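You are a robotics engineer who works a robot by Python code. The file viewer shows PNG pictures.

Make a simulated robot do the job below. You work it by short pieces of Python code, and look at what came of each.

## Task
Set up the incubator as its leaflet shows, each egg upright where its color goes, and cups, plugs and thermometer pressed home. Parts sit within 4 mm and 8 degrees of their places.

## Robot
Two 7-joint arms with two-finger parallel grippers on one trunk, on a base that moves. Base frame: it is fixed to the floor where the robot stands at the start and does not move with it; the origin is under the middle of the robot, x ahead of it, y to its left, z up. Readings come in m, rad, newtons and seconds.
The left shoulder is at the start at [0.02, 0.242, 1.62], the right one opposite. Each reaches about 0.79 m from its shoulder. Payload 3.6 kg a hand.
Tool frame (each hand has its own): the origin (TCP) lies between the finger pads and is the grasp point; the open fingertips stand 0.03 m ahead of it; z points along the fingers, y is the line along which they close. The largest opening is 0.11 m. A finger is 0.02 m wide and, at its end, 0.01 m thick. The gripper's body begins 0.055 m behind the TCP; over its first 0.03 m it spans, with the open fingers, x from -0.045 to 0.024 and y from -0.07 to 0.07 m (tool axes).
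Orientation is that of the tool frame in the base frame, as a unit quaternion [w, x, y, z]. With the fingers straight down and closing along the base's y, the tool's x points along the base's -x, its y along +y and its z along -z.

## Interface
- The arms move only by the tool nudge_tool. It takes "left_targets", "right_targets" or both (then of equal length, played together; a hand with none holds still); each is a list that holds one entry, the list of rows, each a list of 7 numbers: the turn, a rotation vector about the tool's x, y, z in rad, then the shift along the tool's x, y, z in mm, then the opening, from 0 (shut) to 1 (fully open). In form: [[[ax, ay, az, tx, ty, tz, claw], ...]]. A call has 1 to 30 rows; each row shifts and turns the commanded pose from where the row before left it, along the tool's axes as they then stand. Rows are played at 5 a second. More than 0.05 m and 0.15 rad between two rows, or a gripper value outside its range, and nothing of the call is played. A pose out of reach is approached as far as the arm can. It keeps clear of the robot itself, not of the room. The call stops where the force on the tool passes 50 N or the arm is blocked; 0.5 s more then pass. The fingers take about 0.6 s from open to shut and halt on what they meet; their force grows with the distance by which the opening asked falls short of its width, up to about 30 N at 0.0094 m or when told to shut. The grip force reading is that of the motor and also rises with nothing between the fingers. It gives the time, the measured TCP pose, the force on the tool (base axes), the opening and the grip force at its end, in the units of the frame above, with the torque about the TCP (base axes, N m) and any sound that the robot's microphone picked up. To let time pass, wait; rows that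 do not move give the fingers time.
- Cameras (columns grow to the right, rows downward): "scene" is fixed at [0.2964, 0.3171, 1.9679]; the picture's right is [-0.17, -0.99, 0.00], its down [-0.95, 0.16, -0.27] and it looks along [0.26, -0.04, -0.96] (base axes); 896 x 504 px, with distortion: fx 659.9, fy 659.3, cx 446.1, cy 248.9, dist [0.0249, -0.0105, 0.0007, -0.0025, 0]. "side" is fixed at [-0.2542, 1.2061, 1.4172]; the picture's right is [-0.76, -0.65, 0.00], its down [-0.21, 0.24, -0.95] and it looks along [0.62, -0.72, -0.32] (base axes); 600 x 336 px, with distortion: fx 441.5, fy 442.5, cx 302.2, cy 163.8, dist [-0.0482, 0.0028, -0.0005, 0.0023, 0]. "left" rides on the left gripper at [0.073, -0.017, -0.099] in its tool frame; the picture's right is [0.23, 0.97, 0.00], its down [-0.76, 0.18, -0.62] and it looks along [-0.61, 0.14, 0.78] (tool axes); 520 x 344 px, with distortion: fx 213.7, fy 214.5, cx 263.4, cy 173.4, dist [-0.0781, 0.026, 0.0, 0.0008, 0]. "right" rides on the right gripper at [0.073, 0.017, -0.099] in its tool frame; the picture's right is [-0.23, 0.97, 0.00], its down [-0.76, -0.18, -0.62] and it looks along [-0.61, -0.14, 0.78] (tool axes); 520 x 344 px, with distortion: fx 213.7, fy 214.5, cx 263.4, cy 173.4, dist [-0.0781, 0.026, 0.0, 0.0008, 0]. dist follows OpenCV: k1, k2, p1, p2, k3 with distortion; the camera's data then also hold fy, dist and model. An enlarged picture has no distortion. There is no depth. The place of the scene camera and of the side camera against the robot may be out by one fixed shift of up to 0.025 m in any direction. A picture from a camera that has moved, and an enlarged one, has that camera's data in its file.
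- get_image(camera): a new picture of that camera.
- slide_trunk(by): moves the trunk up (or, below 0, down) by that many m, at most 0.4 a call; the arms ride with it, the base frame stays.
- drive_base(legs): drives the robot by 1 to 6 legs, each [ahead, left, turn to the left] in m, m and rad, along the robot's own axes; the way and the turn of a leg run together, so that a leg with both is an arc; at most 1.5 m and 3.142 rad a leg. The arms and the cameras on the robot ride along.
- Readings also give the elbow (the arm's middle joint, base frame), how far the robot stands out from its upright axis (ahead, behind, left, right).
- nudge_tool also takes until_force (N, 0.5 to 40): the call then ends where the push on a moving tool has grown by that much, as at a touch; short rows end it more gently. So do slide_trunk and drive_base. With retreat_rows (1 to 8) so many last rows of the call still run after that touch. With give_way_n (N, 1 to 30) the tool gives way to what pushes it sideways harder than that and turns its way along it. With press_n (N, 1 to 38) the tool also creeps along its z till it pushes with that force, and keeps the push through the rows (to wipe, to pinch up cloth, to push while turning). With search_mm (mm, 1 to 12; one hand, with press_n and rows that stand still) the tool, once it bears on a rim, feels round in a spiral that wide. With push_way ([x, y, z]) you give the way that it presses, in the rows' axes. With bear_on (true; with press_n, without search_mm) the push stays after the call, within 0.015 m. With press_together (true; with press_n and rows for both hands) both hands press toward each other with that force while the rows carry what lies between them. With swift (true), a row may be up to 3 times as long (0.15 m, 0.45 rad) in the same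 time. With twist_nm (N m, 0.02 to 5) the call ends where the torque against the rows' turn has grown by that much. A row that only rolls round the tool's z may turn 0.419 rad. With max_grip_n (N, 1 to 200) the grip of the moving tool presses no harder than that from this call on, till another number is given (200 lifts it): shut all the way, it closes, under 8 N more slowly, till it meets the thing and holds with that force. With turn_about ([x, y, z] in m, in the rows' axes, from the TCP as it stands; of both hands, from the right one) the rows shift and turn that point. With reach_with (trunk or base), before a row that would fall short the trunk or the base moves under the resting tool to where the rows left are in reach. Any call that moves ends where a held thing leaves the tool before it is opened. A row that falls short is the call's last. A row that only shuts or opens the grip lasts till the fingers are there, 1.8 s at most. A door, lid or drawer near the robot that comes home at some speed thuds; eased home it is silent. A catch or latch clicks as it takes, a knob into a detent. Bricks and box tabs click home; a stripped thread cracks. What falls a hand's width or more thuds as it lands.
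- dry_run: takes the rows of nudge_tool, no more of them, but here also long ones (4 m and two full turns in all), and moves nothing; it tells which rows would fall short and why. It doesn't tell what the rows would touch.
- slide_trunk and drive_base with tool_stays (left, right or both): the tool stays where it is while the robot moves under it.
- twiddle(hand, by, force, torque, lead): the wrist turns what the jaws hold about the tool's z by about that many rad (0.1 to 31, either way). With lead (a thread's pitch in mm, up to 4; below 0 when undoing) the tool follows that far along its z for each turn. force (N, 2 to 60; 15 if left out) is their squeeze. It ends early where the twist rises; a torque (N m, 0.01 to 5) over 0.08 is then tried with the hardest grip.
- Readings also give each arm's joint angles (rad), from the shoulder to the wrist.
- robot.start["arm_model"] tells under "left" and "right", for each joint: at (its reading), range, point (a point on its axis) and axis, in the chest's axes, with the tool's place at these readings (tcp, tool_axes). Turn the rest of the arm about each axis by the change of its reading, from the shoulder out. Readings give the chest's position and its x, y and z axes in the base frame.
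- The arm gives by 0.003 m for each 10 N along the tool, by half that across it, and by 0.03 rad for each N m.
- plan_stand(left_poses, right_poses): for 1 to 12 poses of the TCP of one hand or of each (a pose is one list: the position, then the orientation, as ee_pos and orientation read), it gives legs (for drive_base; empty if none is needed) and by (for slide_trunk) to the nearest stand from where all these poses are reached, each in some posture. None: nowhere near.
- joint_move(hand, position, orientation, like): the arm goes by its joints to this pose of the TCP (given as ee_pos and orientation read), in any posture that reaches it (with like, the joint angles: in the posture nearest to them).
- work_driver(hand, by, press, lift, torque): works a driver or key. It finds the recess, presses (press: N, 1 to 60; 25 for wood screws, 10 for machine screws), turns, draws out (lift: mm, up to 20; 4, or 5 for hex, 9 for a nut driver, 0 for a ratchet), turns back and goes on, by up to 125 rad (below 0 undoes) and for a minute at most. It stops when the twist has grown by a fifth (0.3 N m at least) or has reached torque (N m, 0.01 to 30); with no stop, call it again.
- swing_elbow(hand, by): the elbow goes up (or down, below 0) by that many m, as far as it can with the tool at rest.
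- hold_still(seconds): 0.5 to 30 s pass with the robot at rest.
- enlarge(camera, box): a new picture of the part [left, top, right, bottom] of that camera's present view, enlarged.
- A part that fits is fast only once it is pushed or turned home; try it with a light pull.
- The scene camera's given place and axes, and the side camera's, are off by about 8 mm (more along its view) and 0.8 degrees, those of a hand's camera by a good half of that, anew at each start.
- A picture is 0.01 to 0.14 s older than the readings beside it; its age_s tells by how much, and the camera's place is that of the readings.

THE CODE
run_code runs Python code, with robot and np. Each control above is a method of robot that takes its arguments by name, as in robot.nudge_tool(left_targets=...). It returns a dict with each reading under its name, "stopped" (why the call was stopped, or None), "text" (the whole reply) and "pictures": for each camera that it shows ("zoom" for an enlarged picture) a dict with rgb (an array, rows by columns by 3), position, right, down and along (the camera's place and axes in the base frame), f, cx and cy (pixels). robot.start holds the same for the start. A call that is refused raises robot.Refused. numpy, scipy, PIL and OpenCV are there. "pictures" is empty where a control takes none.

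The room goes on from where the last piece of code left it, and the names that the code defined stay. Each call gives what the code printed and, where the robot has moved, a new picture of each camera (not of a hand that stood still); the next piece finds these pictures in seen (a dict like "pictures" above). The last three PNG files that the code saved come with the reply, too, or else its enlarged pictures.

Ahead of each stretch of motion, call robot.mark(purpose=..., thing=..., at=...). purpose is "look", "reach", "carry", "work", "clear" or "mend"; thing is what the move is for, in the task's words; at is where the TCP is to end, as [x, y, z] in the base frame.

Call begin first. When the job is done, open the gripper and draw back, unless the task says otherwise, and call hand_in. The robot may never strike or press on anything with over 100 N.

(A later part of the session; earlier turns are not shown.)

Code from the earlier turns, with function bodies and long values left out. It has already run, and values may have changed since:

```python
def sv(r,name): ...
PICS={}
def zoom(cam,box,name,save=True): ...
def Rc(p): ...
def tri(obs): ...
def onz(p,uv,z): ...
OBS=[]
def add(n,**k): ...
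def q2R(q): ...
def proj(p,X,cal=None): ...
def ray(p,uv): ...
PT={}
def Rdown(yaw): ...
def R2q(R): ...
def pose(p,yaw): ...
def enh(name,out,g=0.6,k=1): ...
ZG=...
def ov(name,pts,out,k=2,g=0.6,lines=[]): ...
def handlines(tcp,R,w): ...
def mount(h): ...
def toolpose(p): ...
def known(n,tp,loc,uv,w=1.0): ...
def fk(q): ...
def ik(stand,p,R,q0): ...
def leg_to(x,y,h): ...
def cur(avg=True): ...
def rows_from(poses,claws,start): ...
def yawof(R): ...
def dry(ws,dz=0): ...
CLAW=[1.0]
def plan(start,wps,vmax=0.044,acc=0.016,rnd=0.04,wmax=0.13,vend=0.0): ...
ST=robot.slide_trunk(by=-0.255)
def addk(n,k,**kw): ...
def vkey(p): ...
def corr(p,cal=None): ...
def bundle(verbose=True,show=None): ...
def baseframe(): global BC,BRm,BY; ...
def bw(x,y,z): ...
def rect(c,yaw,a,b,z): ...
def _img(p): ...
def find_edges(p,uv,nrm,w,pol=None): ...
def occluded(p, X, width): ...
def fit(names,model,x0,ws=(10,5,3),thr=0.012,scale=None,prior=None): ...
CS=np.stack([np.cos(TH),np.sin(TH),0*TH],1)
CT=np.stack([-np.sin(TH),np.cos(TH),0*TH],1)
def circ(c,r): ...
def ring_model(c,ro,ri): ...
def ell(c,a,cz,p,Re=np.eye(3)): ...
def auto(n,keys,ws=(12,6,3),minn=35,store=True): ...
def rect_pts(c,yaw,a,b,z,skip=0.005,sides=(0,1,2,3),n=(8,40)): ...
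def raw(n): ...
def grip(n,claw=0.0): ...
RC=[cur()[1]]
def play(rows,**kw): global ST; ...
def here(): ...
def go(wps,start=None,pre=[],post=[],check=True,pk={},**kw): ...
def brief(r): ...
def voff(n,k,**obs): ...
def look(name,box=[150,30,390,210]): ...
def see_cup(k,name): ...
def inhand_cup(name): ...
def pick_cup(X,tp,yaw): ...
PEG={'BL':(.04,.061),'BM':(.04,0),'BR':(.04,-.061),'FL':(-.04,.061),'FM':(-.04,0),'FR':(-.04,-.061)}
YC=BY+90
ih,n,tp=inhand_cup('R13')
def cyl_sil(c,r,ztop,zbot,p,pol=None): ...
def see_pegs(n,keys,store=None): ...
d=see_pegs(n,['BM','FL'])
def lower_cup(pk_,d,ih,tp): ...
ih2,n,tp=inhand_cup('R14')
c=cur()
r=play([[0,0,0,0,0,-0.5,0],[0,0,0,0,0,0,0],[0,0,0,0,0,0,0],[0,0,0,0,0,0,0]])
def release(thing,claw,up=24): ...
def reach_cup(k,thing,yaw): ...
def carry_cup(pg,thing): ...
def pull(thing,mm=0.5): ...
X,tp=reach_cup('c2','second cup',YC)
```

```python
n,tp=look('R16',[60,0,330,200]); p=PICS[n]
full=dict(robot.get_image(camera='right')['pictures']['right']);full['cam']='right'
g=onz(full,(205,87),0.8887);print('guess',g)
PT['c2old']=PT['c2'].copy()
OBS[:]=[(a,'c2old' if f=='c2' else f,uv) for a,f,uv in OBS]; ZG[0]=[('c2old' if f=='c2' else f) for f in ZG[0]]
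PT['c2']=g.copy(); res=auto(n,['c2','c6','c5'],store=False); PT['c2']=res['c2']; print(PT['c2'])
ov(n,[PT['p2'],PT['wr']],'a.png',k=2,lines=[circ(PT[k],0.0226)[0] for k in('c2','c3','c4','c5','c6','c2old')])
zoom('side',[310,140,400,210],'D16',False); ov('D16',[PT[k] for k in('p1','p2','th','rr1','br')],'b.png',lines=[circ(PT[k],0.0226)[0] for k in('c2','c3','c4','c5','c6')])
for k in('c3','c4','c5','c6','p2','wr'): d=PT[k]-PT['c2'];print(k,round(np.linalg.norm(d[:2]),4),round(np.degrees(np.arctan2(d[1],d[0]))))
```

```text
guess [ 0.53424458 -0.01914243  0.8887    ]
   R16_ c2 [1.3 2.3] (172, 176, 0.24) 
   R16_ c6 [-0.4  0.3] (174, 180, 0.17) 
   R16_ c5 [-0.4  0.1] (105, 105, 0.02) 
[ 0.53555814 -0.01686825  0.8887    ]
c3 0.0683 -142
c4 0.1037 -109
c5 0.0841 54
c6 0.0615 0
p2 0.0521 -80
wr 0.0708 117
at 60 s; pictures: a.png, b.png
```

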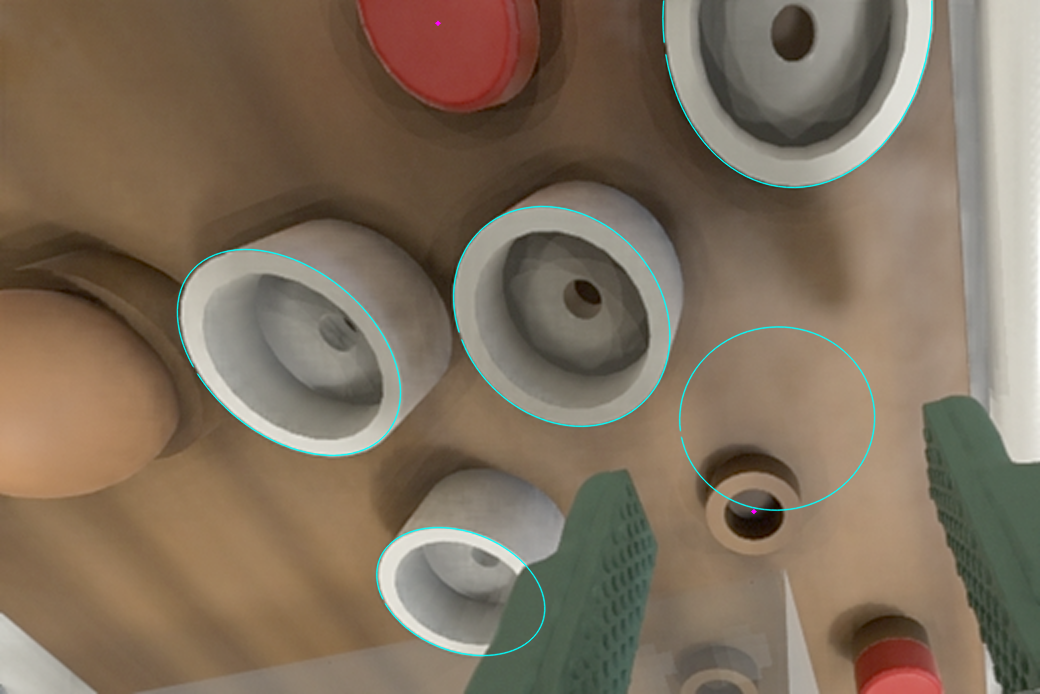

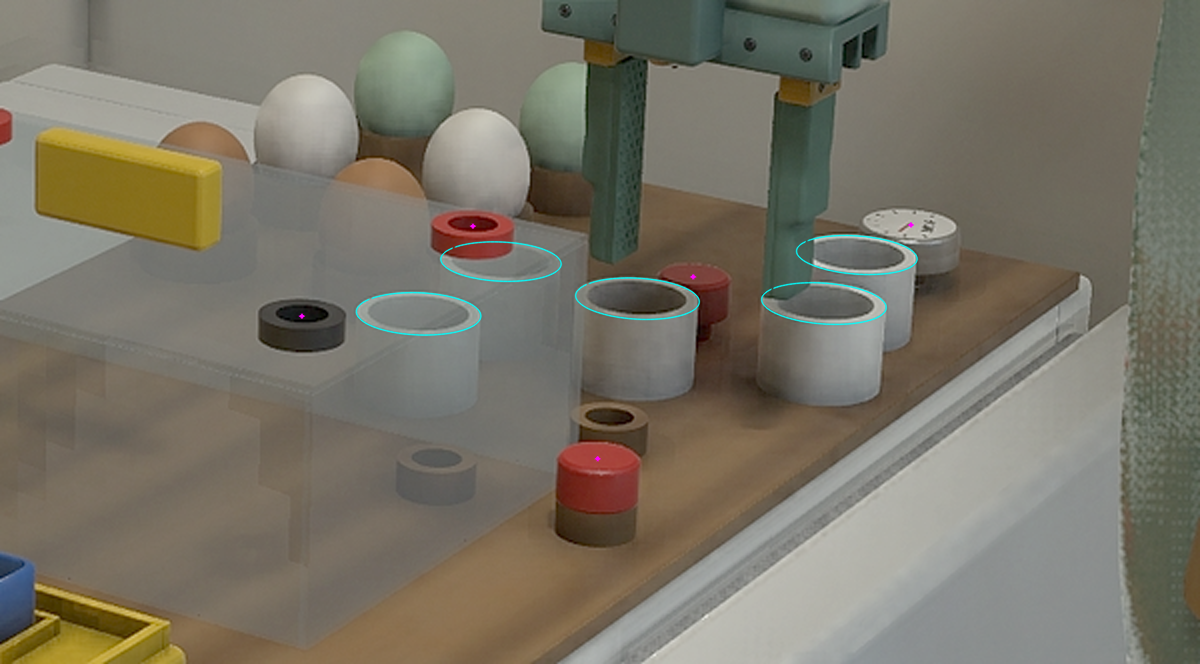

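```python
P=PT['c2']; robot.mark(purpose='reach',thing='second cup',at=[float(P[0]),float(P[1]),0.901])
go([((P[0],P[1],0.938),48,0.51)])
X,tp=see_cup('c2','Rsc2')
def pick_cup(X,tp,yaw):
    go([((X[0],X[1],0.925),yaw,None),((X[0],X[1],0.901),yaw,None)],start=tp,pk=dict(vmax=0.02,acc=0.01))
    grip(200); assert 0.040<ST['right_grip_width']<0.047
assert np.linalg.norm(X-P)<0.004
pick_cup(X,tp,48)
ih,n,tp=carry_cup('FL','second cup')
d=see_pegs(n,['FM','BM'])
```

```text
t 62.3 pos [0.5374, -0.0154, 0.9367] F [-0.2, 0.2, 0.6] T [0.0, -0.01, -0.01] w 0.0569 gf 0.0 J [1.19, 1.99, -2.17, 1.62, 1.99, -0.68, -0.31]
  n 7 err mm [ 1.9  1.2 -2.5] rot deg [-0.02  0.03 -0.17]
 see c2 [ 0.  -0.3] (166, 179, 0.57)
t 63.5 pos [0.534, -0.017, 0.9027] F [0.8, -0.6, 0.2] T [0.01, 0.01, 0.0] w 0.0569 gf 0.2 J [1.25, 1.9, -2.32, 1.54, 2.02, -0.57, -0.38]
  n 4 err mm [-1.4  0.   1.1] rot deg [-0.08 -0.1   0.08]
t 64.5 pos [0.5342, -0.0172, 0.9022] F [0.7, 0.2, 0.2] T [-0.02, 0.0, -0.03] w 0.044 gf 29.9 J [1.25, 1.9, -2.33, 1.54, 2.03, -0.57, -0.39]
t 69.0 pos [0.4971, 0.5366, 0.959] F [-0.2, 0.1, -0.3] T [-0.03, -0.01, 0.01] w 0.044 gf 30.1 J [1.03, 0.79, -1.28, 1.55, 1.68, -1.7, 0.47]
  n 20 err mm [-0.9  0.7  1.3] rot deg [-0.07 -0.26  0.1 ]
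 in hand [-1.21 -0.5  14.08] (108, 119, 0.26)
  peg FM [0.74 0.16] 3.79 (84, 93, 0.23)
  peg BM [0.78 0.1 ] 4.01 (84, 89, 0.26)
at 69 s; pictures: scene, right, side, a.png
```

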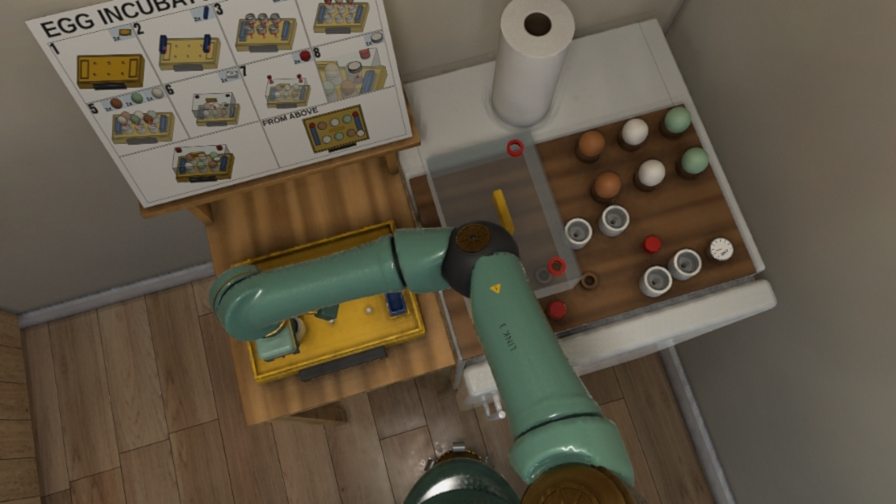

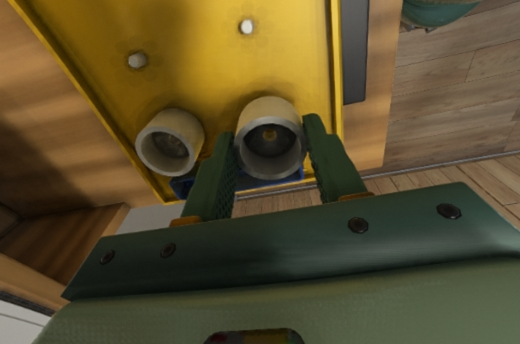

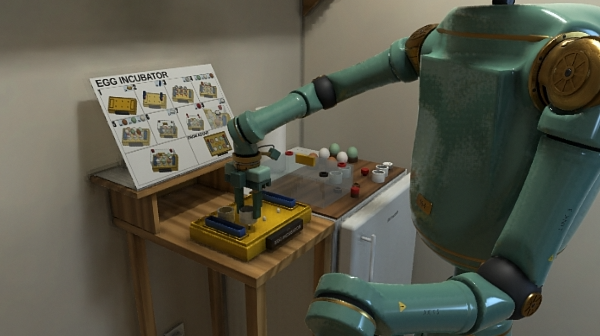

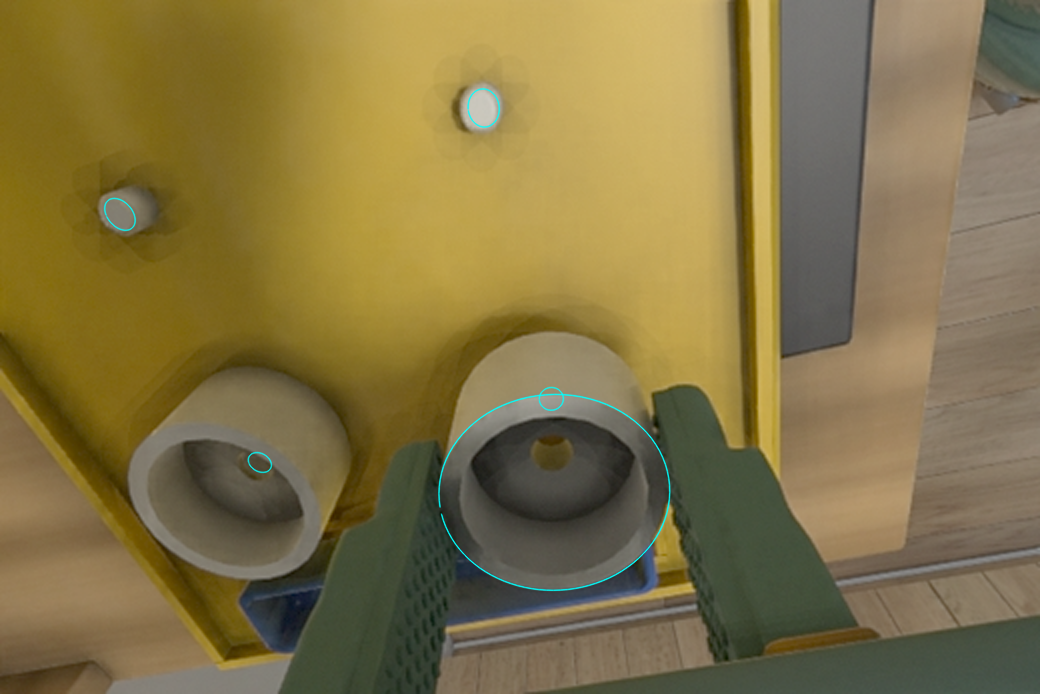

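```python
def seat_cup(pg,thing,d,ih,tp):
    tg=bw(*PEG[pg],0)+d-tp[1]@np.array([ih[0],ih[1],0]); print(' shift',((tg-tp[0])[:2]*1000).round(1)); dz=ih[2]-0.0126
    r=go([((tg[0],tg[1],0.949+dz),YC,0),((tg[0],tg[1],0.9295+dz),YC,0)],start=tp,until_force=7,pk=dict(vmax=0.004,rnd=0.003))
    print(' z over home',round((cur()[0][2]-0.9332-dz)*1000,1))
    if 'snap' not in r['text']: return False
    f=r['right_contact_force'][2]; mm=float(np.clip((f+3.5)/3.6,0.3,2.0)); r=pull(thing,mm)
    return r['right_mean force'][2]<-1.5
ok=seat_cup('FL','second cup',d,ih,tp); print(ok); n,_=look('R17',[170,50,370,200]); enh('R17','a.png',k=1)
```

```text
shift [ 0.7 -1.4]
t 71.1 pos [0.4983, 0.5338, 0.9353] F [-0.6, -1.8, -0.4] T [-0.01, 0.05, 0.04] w 0.044 gf 30.0 J [0.99, 0.77, -1.28, 1.49, 1.63, -1.64, 0.42]
   | heard: snap
   | stopped in row 7 (right hand): the force on the tool changed by as much as was asked; the commanded pose now lies on the row's line, as far along as the tool got
  n 7 err mm [-0.4  0.1  3.6] rot deg [-0.01 -0.11  0.13]
 z over home -0.1
t 71.7 pos [0.4984, 0.5338, 0.9353] F [-2.4, 2.4, -4.0] T [0.02, -0.03, 0.01] w 0.044 gf 29.8 J [0.99, 0.77, -1.28, 1.5, 1.63, -1.64, 0.42]
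 pull [-2.29, 1.67, -4.54] moved [ 0.11  0.   -0.01]
True
at 72 s; pictures: scene, right, side, a.png
```

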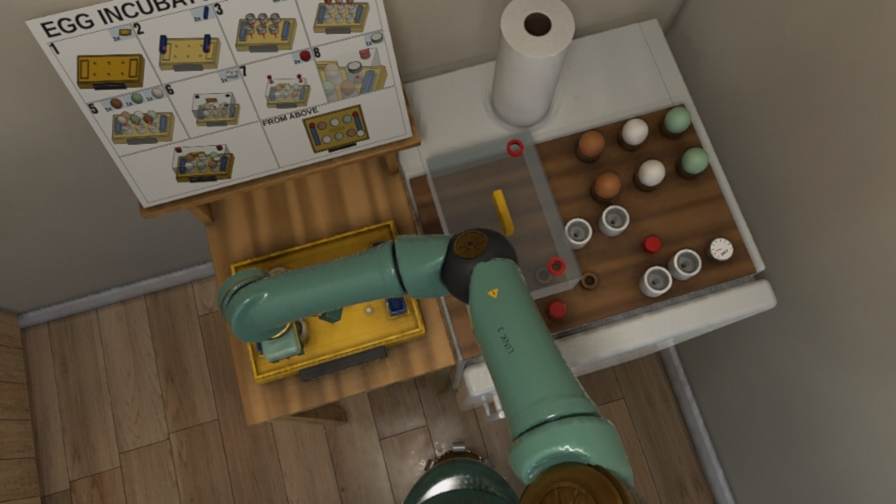

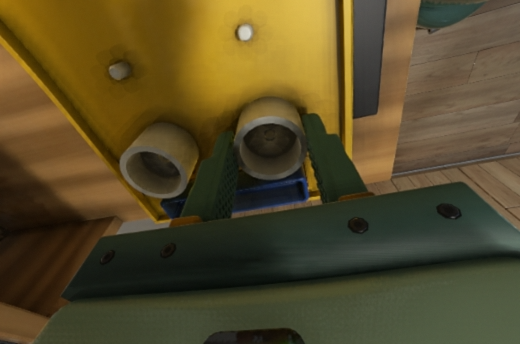

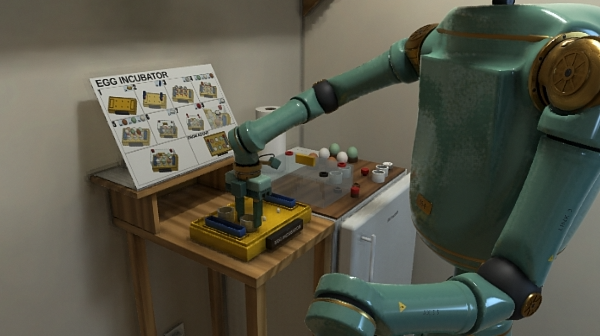

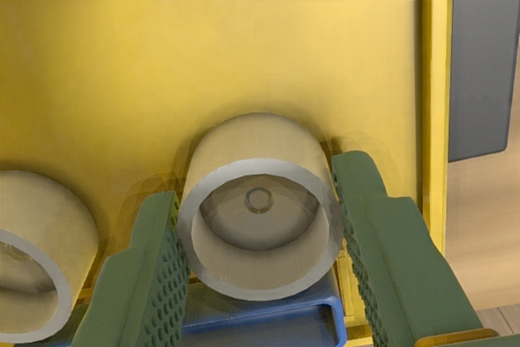

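```python
release('second cup',0.5)
X,tp=reach_cup('c3','third cup',YC); assert np.linalg.norm(X-PT['c3'])<0.004
pick_cup(X,tp,YC)
ih,n,tp=carry_cup('BM','third cup')
d=see_pegs(n,['BR','FM'])
```

```text
t 73.8 pos [0.4994, 0.533, 0.9596] F [-0.3, -0.3, -0.3] T [0.0, 0.03, 0.01] w 0.0546 gf 0.0 J [1.02, 0.8, -1.27, 1.55, 1.68, -1.7, 0.46]
t 77.7 pos [0.4804, -0.0587, 0.9459] F [0.5, -0.1, -0.3] T [0.03, -0.01, -0.01] w 0.0572 gf 0.2 J [1.16, 2.15, -2.23, 1.71, 1.97, -0.6, -1.3]
  n 18 err mm [-1.   0.7  0.1] rot deg [-0.    0.04 -0.03]
 see c3 [0.3 0.1] (174, 179, 0.42)
t 78.9 pos [0.4834, -0.0613, 0.9021] F [-0.3, -0.2, 0.2] T [0.03, 0.03, 0.0] w 0.0572 gf 0.0 J [1.3, 2.04, -2.43, 1.6, 1.99, -0.5, -1.35]
  n 4 err mm [ 1.1 -1.9  1.3] rot deg [-0.03  0.02 -0.16]
t 79.8 pos [0.4831, -0.0608, 0.902] F [-0.3, 0.8, -0.1] T [-0.01, 0.01, -0.01] w 0.0433 gf 29.7 J [1.29, 2.04, -2.43, 1.6, 1.99, -0.5, -1.35]
t 84.2 pos [0.5835, 0.4847, 0.9585] F [-0.2, 0.1, -0.4] T [-0.01, -0.02, 0.03] w 0.0433 gf 30.2 J [0.9, 0.88, -1.04, 1.38, 1.68, -1.73, 0.16]
  n 20 err mm [-1.5  1.1  0.8] rot deg [-0.13  0.1  -0.11]
 in hand [-1.81 -0.41 13.01] (80, 95, 0.2)
  peg BR [1.21 0.97] 3.04 (70, 81, 0.19)
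  peg FM [-0.38  1.04] 3.42 (80, 85, 0.15)
at 84 s; pictures: scene, right, side, a.png
```

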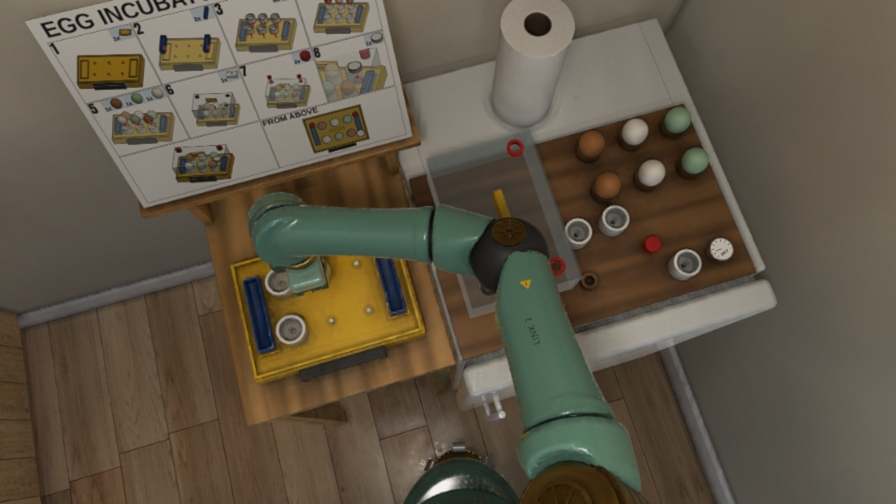

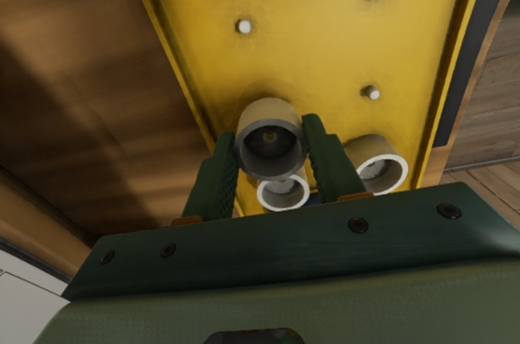

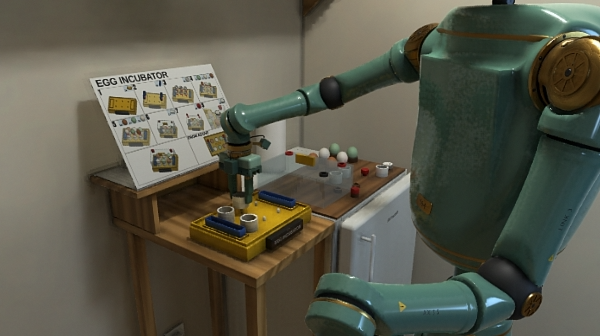

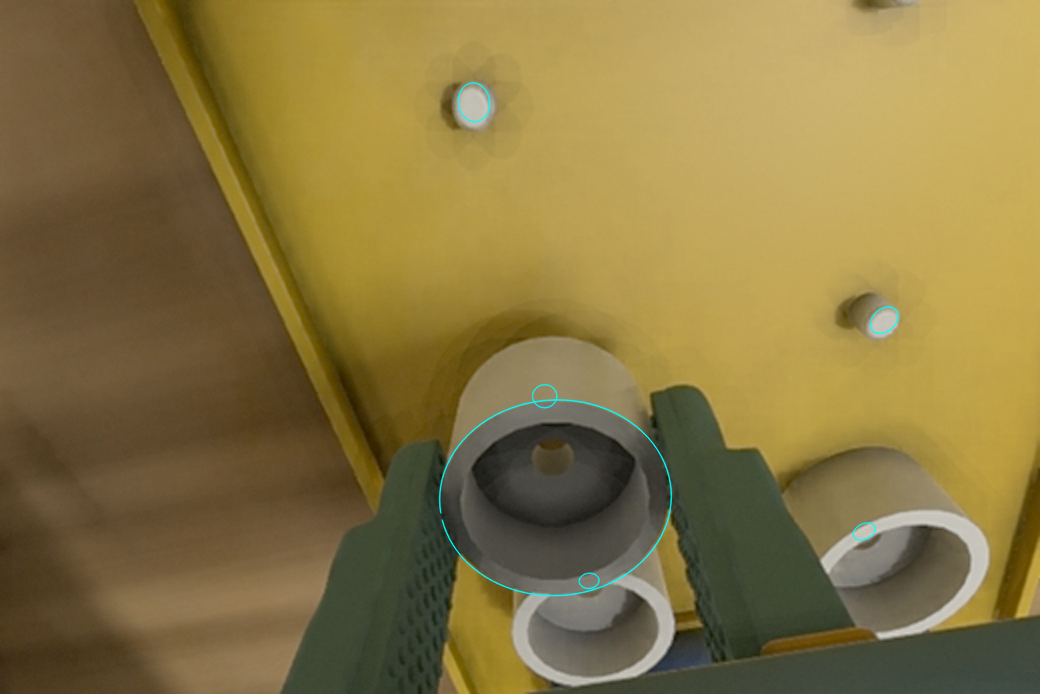

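```python
def see_cups(n,keys,z=0.9203):
    ds=[]
    for k in keys:
        P=bw(*PEG[k],z); x,q=fit(n,lambda x,p:ring_model(np.r_[x,z],0.0226,0.0183),P[:2],ws=(7,4,3),prior=[.01,.01]); print('  cup',k,((x-P[:2])*1000).round(2),q)
        if q[0]>60 and q[0]>0.7*q[1]: ds.append(x-P[:2])
    return ds
def see_pegs(n,keys):
    ds=[]
    for k in keys:
        P=bw(*PEG[k],0)
        x,q=fit(n,lambda x,p:cyl_sil(x,0.0038,0.8975,0.8885,p,np.array([0,0,-1.])),P[:2],ws=(8,4,3),prior=[.01,.01]); print('  peg',k,((x-P[:2])*1000).round(2),q)
        if q[0]>40: ds.append(x-P[:2])
    return ds
ds=see_pegs(n,['BR','FM'])+see_cups(n,['BL','FL']); d=np.r_[np.median(ds,0),0]; print(d)
ok=seat_cup('BM','third cup',d,ih,tp); print(ok); n,_=look('R17',[170,50,370,200]); enh('R17','a.png',k=1)
```

```text
peg BR [0.39 0.81] (70, 86, 0.27)
  peg FM [0.02 1.06] (47, 91, 0.9)
  cup BL [0.34 0.8 ] (93, 101, 0.23)
  cup FL [0.52 0.68] (82, 82, 0.01)
[0.00036883 0.00080223 0.        ]
 shift [ 1.6 -2.5]
t 86.4 pos [0.5854, 0.4826, 0.9348] F [-0.5, -1.0, 1.9] T [0.04, 0.0, -0.02] w 0.0433 gf 30.2 J [0.87, 0.85, -1.04, 1.32, 1.64, -1.66, 0.11]
   | heard: snap
   | stopped in row 7 (right hand): the force on the tool changed by as much as was asked; the commanded pose now lies on the row's line, as far along as the tool got
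  n 7 err mm [ 0.3 -0.4  4.4] rot deg [-0.05  0.07 -0.14]
 z over home 0.7
t 87.1 pos [0.5853, 0.4826, 0.9348] F [1.7, -0.4, -0.4] T [-0.02, -0.06, 0.01] w 0.0433 gf 29.9 J [0.87, 0.85, -1.04, 1.33, 1.64, -1.66, 0.11]
 pull [1.29, -0.51, -0.63] moved [-0.07  0.04 -0.  ]
False
at 87 s; pictures: scene, right, side, a.png
```

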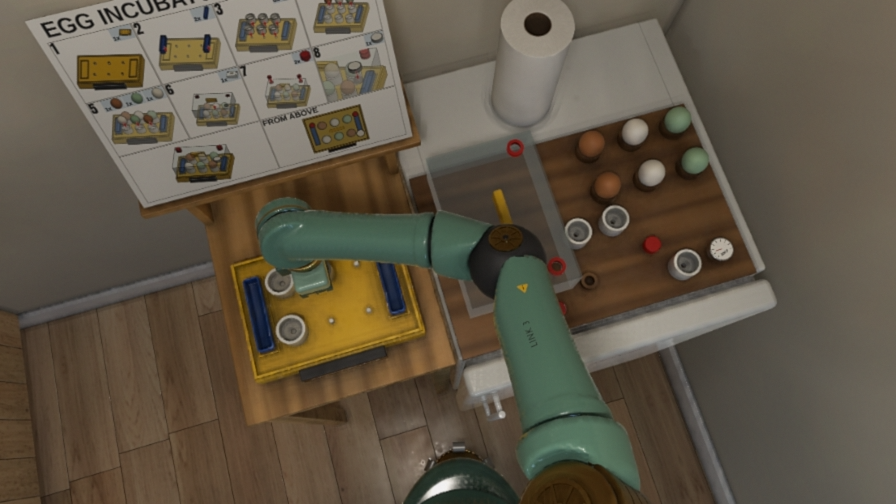

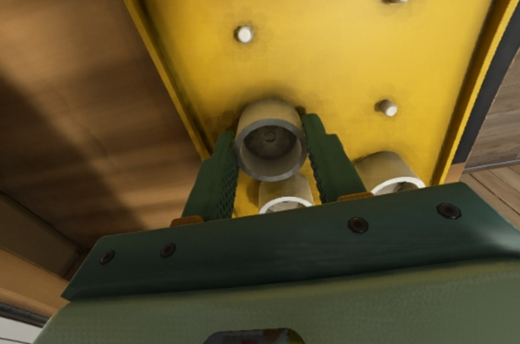

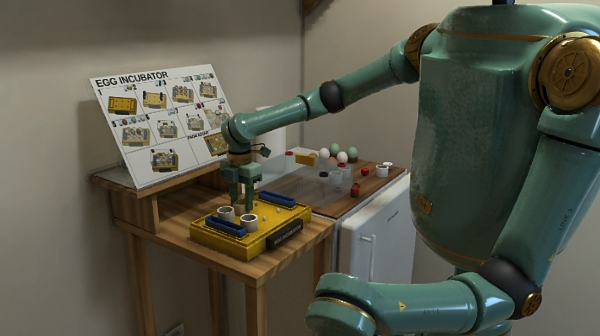

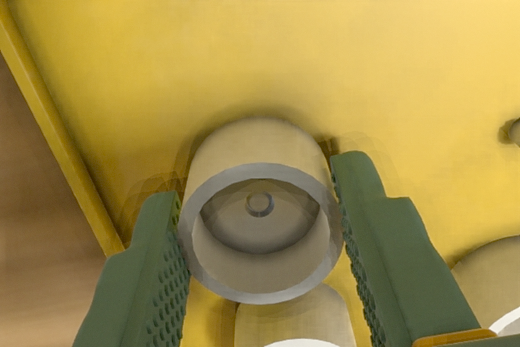

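```python
r=pull('third cup',0.8)
assert r['right_mean force'][2]<-1.5
release('third cup',0.5)
X,tp=reach_cup('c4','fourth cup',YC); assert np.linalg.norm(X-PT['c4'])<0.004
pick_cup(X,tp,YC)
ih,n,tp=carry_cup('FM','fourth cup')
ds=see_pegs(n,['BR','FR'])+see_cups(n,['BM','FL']); d=np.r_[np.median(ds,0),0]; print(d)
```

```text
t 87.8 pos [0.5853, 0.4826, 0.9348] F [1.2, -0.5, -4.2] T [0.03, -0.02, 0.01] w 0.0433 gf 29.8 J [0.87, 0.85, -1.04, 1.33, 1.64, -1.67, 0.11]
 pull [1.79, -0.78, -3.71] moved [ 0.04 -0.01  0.04]
t 90.2 pos [0.5846, 0.4839, 0.9593] F [-0.9, 0.1, -0.6] T [0.01, 0.04, -0.02] w 0.0553 gf 0.1 J [0.9, 0.88, -1.04, 1.38, 1.69, -1.73, 0.16]
t 94.4 pos [0.5034, -0.1157, 0.9442] F [-1.2, 0.1, -0.5] T [0.0, -0.03, -0.03] w 0.0572 gf 0.0 J [1.27, 2.12, -2.32, 1.44, 2.29, -0.7, -1.65]
  n 19 err mm [ 2.2 -1.1 -1.5] rot deg [ 0.19 -0.01  0.44]
 see c4 [ 1.1 -0.1] (175, 181, 0.52)
t 95.6 pos [0.5025, -0.1146, 0.9032] F [-0.5, -0.5, -0.6] T [-0.02, -0.02, -0.02] w 0.0572 gf 0.0 J [1.45, 2.06, -2.52, 1.34, 2.29, -0.64, -1.69]
  n 4 err mm [0.1 0.1 2.7] rot deg [ 0.11 -0.07  0.46]
t 96.6 pos [0.5029, -0.1145, 0.903] F [-0.6, -0.3, 1.1] T [0.0, 0.0, 0.01] w 0.0439 gf 30.1 J [1.45, 2.06, -2.53, 1.34, 2.3, -0.64, -1.69]
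t 101.0 pos [0.5043, 0.4752, 0.9592] F [-0.1, -0.5, -0.5] T [-0.06, -0.05, 0.02] w 0.0439 gf 30.5 J [0.69, 0.9, -0.87, 1.72, 1.64, -1.88, 0.46]
  n 20 err mm [-0.9  0.6  1.7] rot deg [0.1  0.04 0.01]
 in hand [-0.06 -0.45 14.65] (76, 93, 0.17)
  peg BR [1.35 1.51] (64, 85, 0.5)
  peg FR [0.73 1.41] (80, 88, 0.26)
  cup BM [0.72 1.39] (154, 163, 0.23)
  cup FL [0.8  1.52] (110, 114, 0.19)
[0.00076133 0.00145909 0.        ]
at 101 s; pictures: scene, right, side, a.png
```

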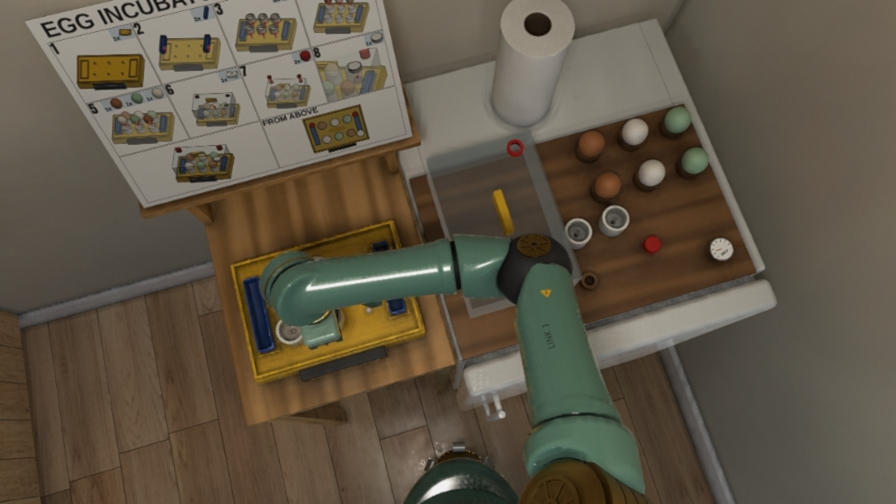

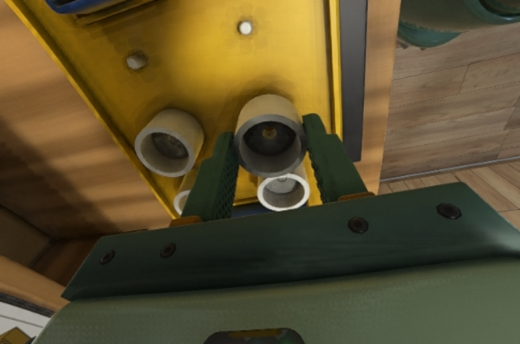

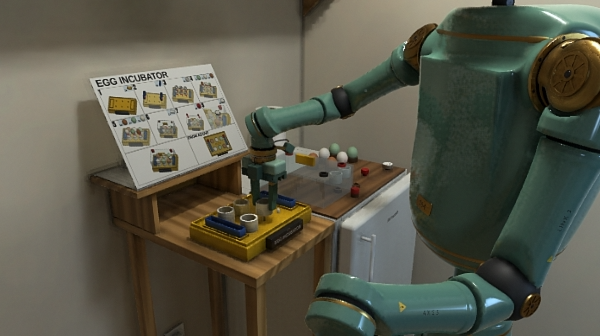

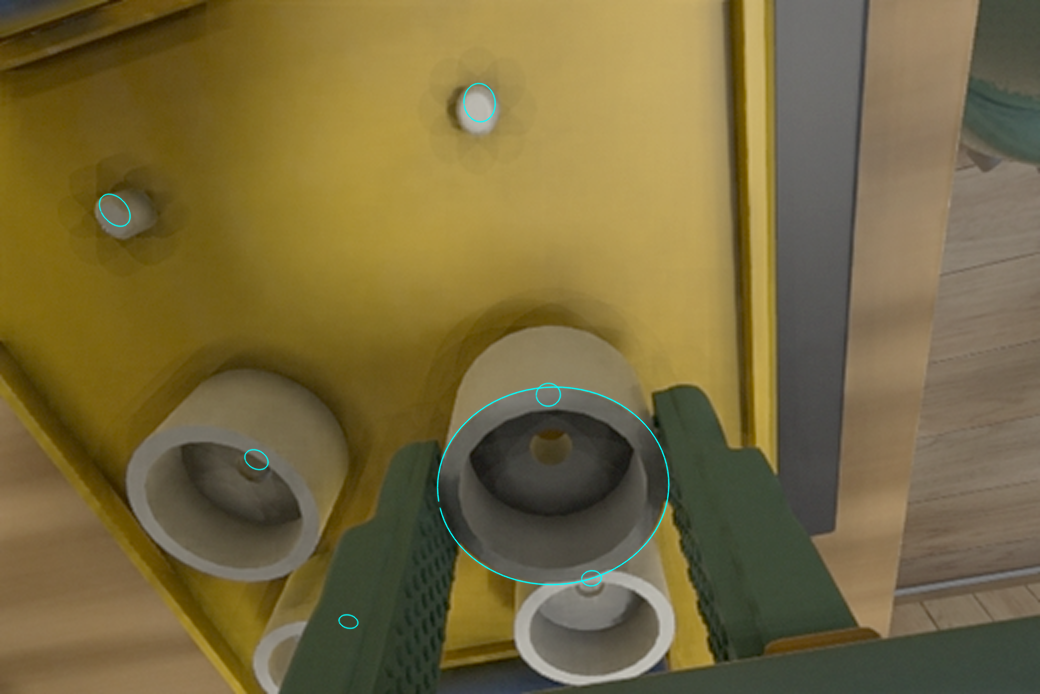

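```python
def seat_cup(pg,thing,d,ih,tp):
    tg=bw(*PEG[pg],0)+d-tp[1]@np.array([ih[0],ih[1],0]); print(' shift',((tg-tp[0])[:2]*1000).round(1)); dz=ih[2]-0.0126
    r=go([((tg[0],tg[1],0.949+dz),YC,0),((tg[0],tg[1],0.9295+dz),YC,0)],start=tp,until_force=7,pk=dict(vmax=0.004,rnd=0.003))
    print(' z over home',round((cur()[0][2]-0.9332-dz)*1000,1))
    if 'snap' not in r['text']: return False
    f=r['right_contact_force'][2]; mm=float(np.clip((f+3.3)/3.6+(0.7 if f>0.8 else 0),0.3,2.4)); r=pull(thing,mm)
    if r['right_mean force'][2]>-1.5: r=pull(thing,0.7)
    return r['right_mean force'][2]<-1.5
ok=seat_cup('FM','fourth cup',d,ih,tp); assert ok
release('fourth cup',0.5)
X,tp=reach_cup('c5','fifth cup',YC); assert np.linalg.norm(X-PT['c5'])<0.004
ov('Rsc5_',[],'a.png',k=1,lines=[circ(X,0.0226)[0]])
```

```text
shift [0.9 0.3]
t 103.1 pos [0.5053, 0.474, 0.9348] F [-0.1, -1.4, 2.0] T [-0.01, 0.02, 0.0] w 0.0439 gf 30.0 J [0.66, 0.87, -0.87, 1.67, 1.57, -1.82, 0.4]
   | heard: snap
   | stopped in row 7 (right hand): the force on the tool changed by as much as was asked; the commanded pose now lies on the row's line, as far along as the tool got
  n 7 err mm [-0.5 -2.2  3.9] rot deg [ 0.09 -0.   -0.01]
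 z over home 0.2
t 103.8 pos [0.5054, 0.474, 0.9348] F [-1.7, -1.1, -6.9] T [0.03, 0.02, -0.01] w 0.0439 gf 29.8 J [0.66, 0.87, -0.87, 1.67, 1.57, -1.82, 0.41]
 pull [-0.63, -0.21, -5.74] moved [ 0.06 -0.01 -0.01]
t 105.5 pos [0.5062, 0.4746, 0.9614] F [-0.1, -0.6, -0.1] T [-0.01, -0.02, 0.01] w 0.0547 gf 0.1 J [0.7, 0.9, -0.87, 1.73, 1.64, -1.88, 0.46]
   | heard: pop
t 108.8 pos [0.5846, 0.0503, 0.9458] F [-0.1, -0.1, -0.6] T [0.0, 0.0, -0.01] w 0.0572 gf 0.0 J [0.51, 1.84, -1.55, 1.61, 2.14, -0.61, -1.08]
  n 15 err mm [-0.7 -0.8  1. ] rot deg [-0.11 -0.11 -0.01]
 see c5 [0.4 0.1] (171, 174, 0.23)
at 109 s; pictures: scene, right, side, a.png
```

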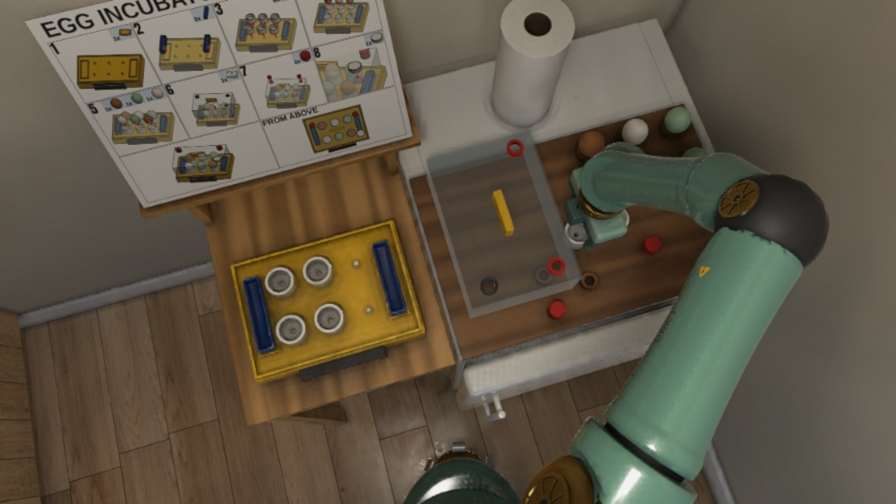

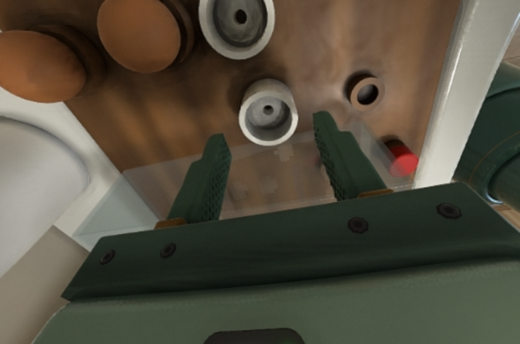

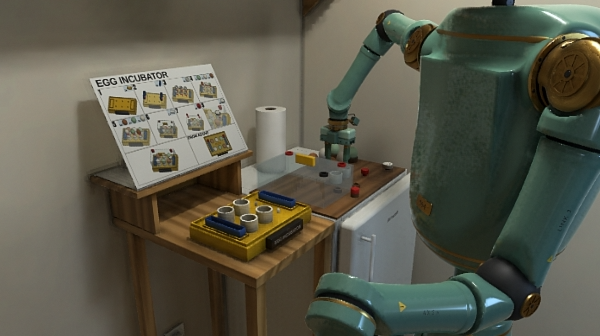

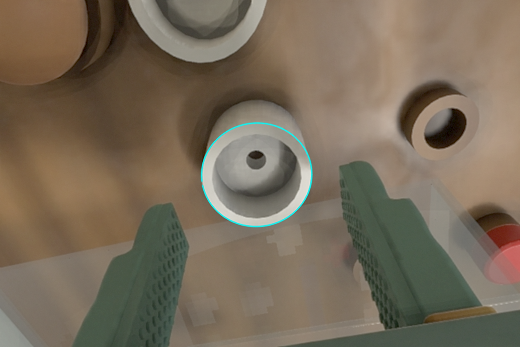

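```python
zoom('side',[205,185,290,235],'D20',False); zoom('scene',[250,240,400,360],'S20',False)
for k in('BL','BM','FL','FM'):
    x,q=fit(['D20','S20'],lambda x,p:ring_model(x,0.0226,0.0183),bw(*PEG[k],0.9203),ws=(8,4,3)); print(k,((x-bw(*PEG[k],0.9203))*1000).round(2),q)
enh('D20','b.png',k=2)
pick_cup(X,tp,YC)
ih,n,tp=carry_cup('BR','fifth cup')
ds=see_pegs(n,['FR'])+see_cups(n,['BM','FM']); d=np.r_[np.median(ds,0),0]; print(d)
```

```text
BL [0.17 0.46 0.07] (333, 359, 0.26)
BM [0.16 0.35 0.14] (350, 359, 0.25)
FL [-0.05  0.43  0.15] (336, 359, 0.26)
FM [-0.12  0.47  1.39] (351, 359, 0.26)
t 110.1 pos [0.5844, 0.0508, 0.9019] F [-0.1, 0.7, -0.3] T [-0.01, 0.0, -0.01] w 0.0572 gf 0.1 J [0.5, 1.71, -1.6, 1.5, 2.14, -0.54, -1.12]
  n 4 err mm [-0.5  0.5  0.2] rot deg [-0.16 -0.18 -0.04]
t 111.1 pos [0.5847, 0.0507, 0.9021] F [-0.5, -0.4, 0.0] T [0.01, -0.01, 0.03] w 0.044 gf 30.3 J [0.5, 1.71, -1.6, 1.5, 2.14, -0.55, -1.12]
t 114.5 pos [0.5925, 0.4225, 0.956] F [-0.6, 0.1, 0.2] T [-0.01, 0.0, -0.01] w 0.044 gf 29.3 J [0.63, 0.97, -0.72, 1.51, 1.65, -1.81, 0.12]
  n 15 err mm [ 0.9 -0.8 -1.1] rot deg [-0.15 -0.09 -0.03]
 in hand [ 0.37 -0.49 11.58] (79, 99, 0.22)
  peg FR [-1.04  0.15] (55, 74, 0.74)
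  cup BM [0.23 0.22] (100, 103, 0.03)
  cup FM [-0.91  1.24] (76, 76, 0.24)
[-0.00091382  0.0002191   0.        ]
at 115 s; pictures: scene, right, side, b.png, a.png
```

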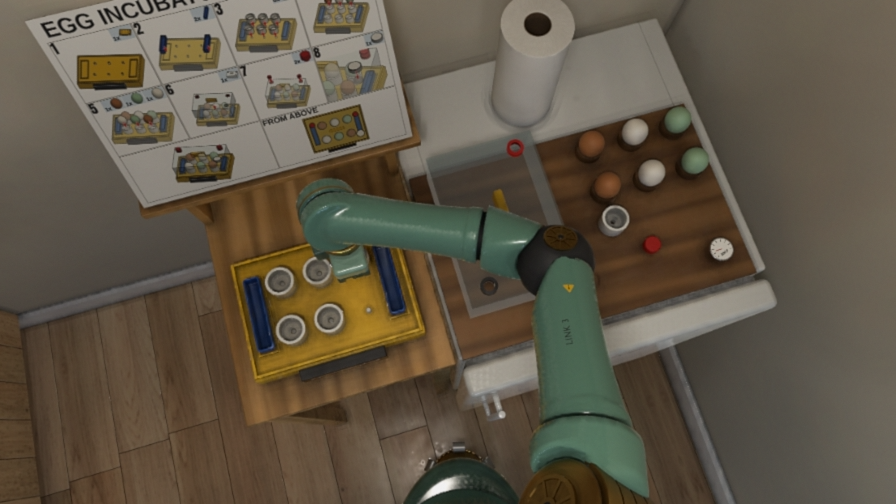

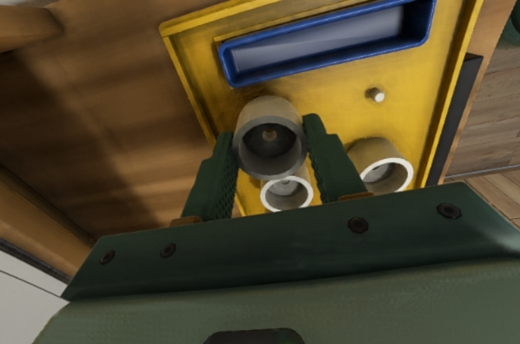

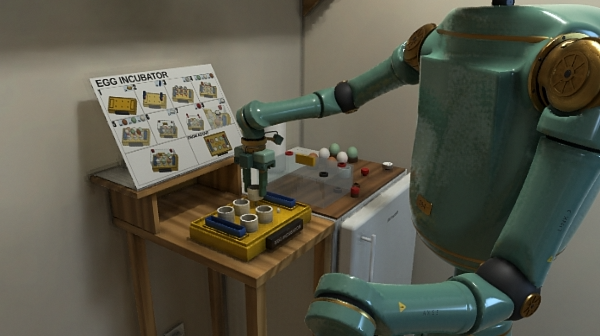

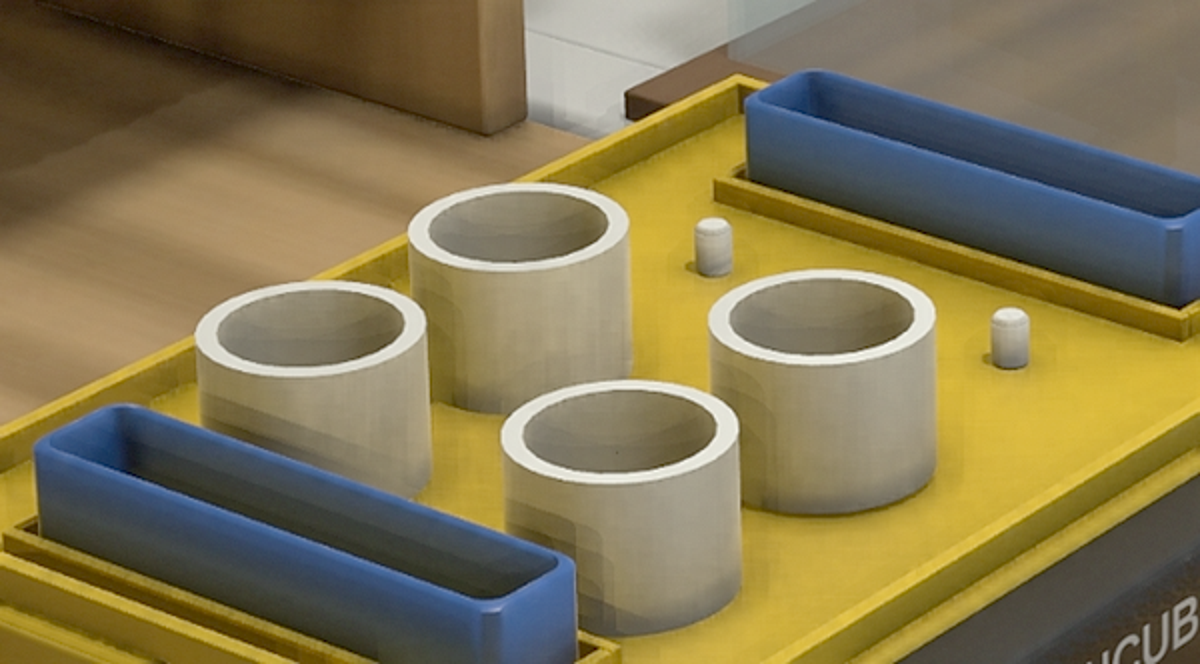

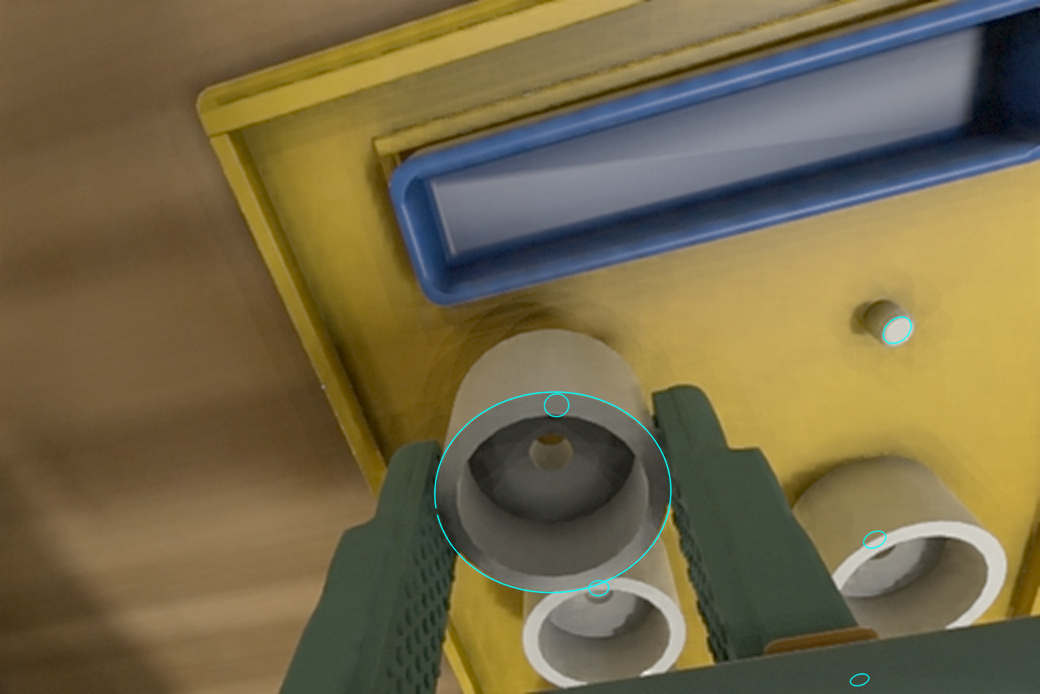

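```python
def inhand_cup(name,z0=0.013):
    n,tp=look(name,[170,50,370,200]); t,R=tp
    def m(x,p):
        a,ao,pol=ring_model(np.zeros(3),0.0226,0.0183); f=lambda A:t+(A+x[:3])@R.T
        return f(a),(f(ao[0]),f(ao[1])),pol
    x,q=fit(n,m,[0,0,z0],ws=(12,6,3),prior=[.01,.01,.0003],thr=0.007); print(' in hand',(x*1000).round(2),q); return x,n,tp
def test_pull(thing,f):
    tot=float(np.clip((f+2.5)/4.0,0.1,1.4)); r=pull(thing,tot)
    while r['right_mean force'][2]>-1.5 and tot<3:
        r=pull(thing,0.5); tot+=0.5
    global RELAX; RELAX=float(np.clip(-r['right_mean force'][2]/3.5,0,1.5))
    return r['right_mean force'][2]<-1.5 and 'pop' not in r['text']
RELAX=0.0
def release(thing,claw,up=24):
    global RELAX
    c=cur(); robot.mark(purpose='clear',thing=thing,at=[float(c[0][0]),float(c[0][1]),float(c[0][2]+up/1000)])
    pre=[[0,0,0,0,0,RELAX,CLAW[0]]] if RELAX>0 else []; RELAX=0.0
    r=play(pre+[[0,0,0,0,0,0,claw],[0,0,0,0,0,-up*0.3,claw],[0,0,0,0,0,-up*0.7,claw]]); assert 'pop' not in r['text']
def seat_cup(pg,thing,d,ih,tp):
    tg=bw(*PEG[pg],0)+d-tp[1]@np.array([ih[0],ih[1],0]); print(' shift',((tg-tp[0])[:2]*1000).round(1)); dz=ih[2]-0.0126
    r=go([((tg[0],tg[1],0.949+dz),YC,0),((tg[0],tg[1],0.929+dz),YC,0)],start=tp,until_force=7,pk=dict(vmax=0.004,rnd=0.003))
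    print(' z over home',round((cur()[0][2]-0.9332-dz)*1000,1))
    if 'snap' not in r['text']: return False
    return test_pull(thing,r['right_contact_force'][2])
ih,_,_=inhand_cup('RhBR')
ok=seat_cup('BR','fifth cup',np.array([0.0002,0.0002,0]),ih,tp); print(ok)
```

```text
in hand [ 0.33 -0.45 11.64] (81, 109, 0.26)
 shift [-1.5  1.1]
t 116.7 pos [0.5928, 0.4238, 0.9334] F [-0.4, -2.3, 1.7] T [0.0, -0.02, 0.02] w 0.044 gf 29.8 J [0.61, 0.94, -0.72, 1.46, 1.59, -1.75, 0.07]
   | heard: snap
   | stopped in row 7 (right hand): the force on the tool changed by as much as was asked; the commanded pose now lies on the row's line, as far along as the tool got
  n 7 err mm [ 1.  -0.1  5. ] rot deg [-0.2  -0.19 -0.04]
 z over home 0.8
t 117.3 pos [0.5928, 0.4238, 0.9334] F [1.4, -2.6, -1.5] T [0.03, 0.0, -0.04] w 0.044 gf 29.7 J [0.61, 0.94, -0.73, 1.46, 1.59, -1.76, 0.08]
 pull [0.78, -3.06, -0.85] moved [-0.02  0.03 -0.01]
t 118.0 pos [0.5927, 0.4238, 0.9334] F [2.2, -1.8, -3.9] T [0.0, -0.09, -0.01] w 0.044 gf 30.0 J [0.6, 0.94, -0.73, 1.46, 1.59, -1.76, 0.08]
 pull [1.8, -1.49, -4.18] moved [-0.05 -0.03  0.01]
True
at 118 s; pictures: scene, right, side, 329_zoom.png
```

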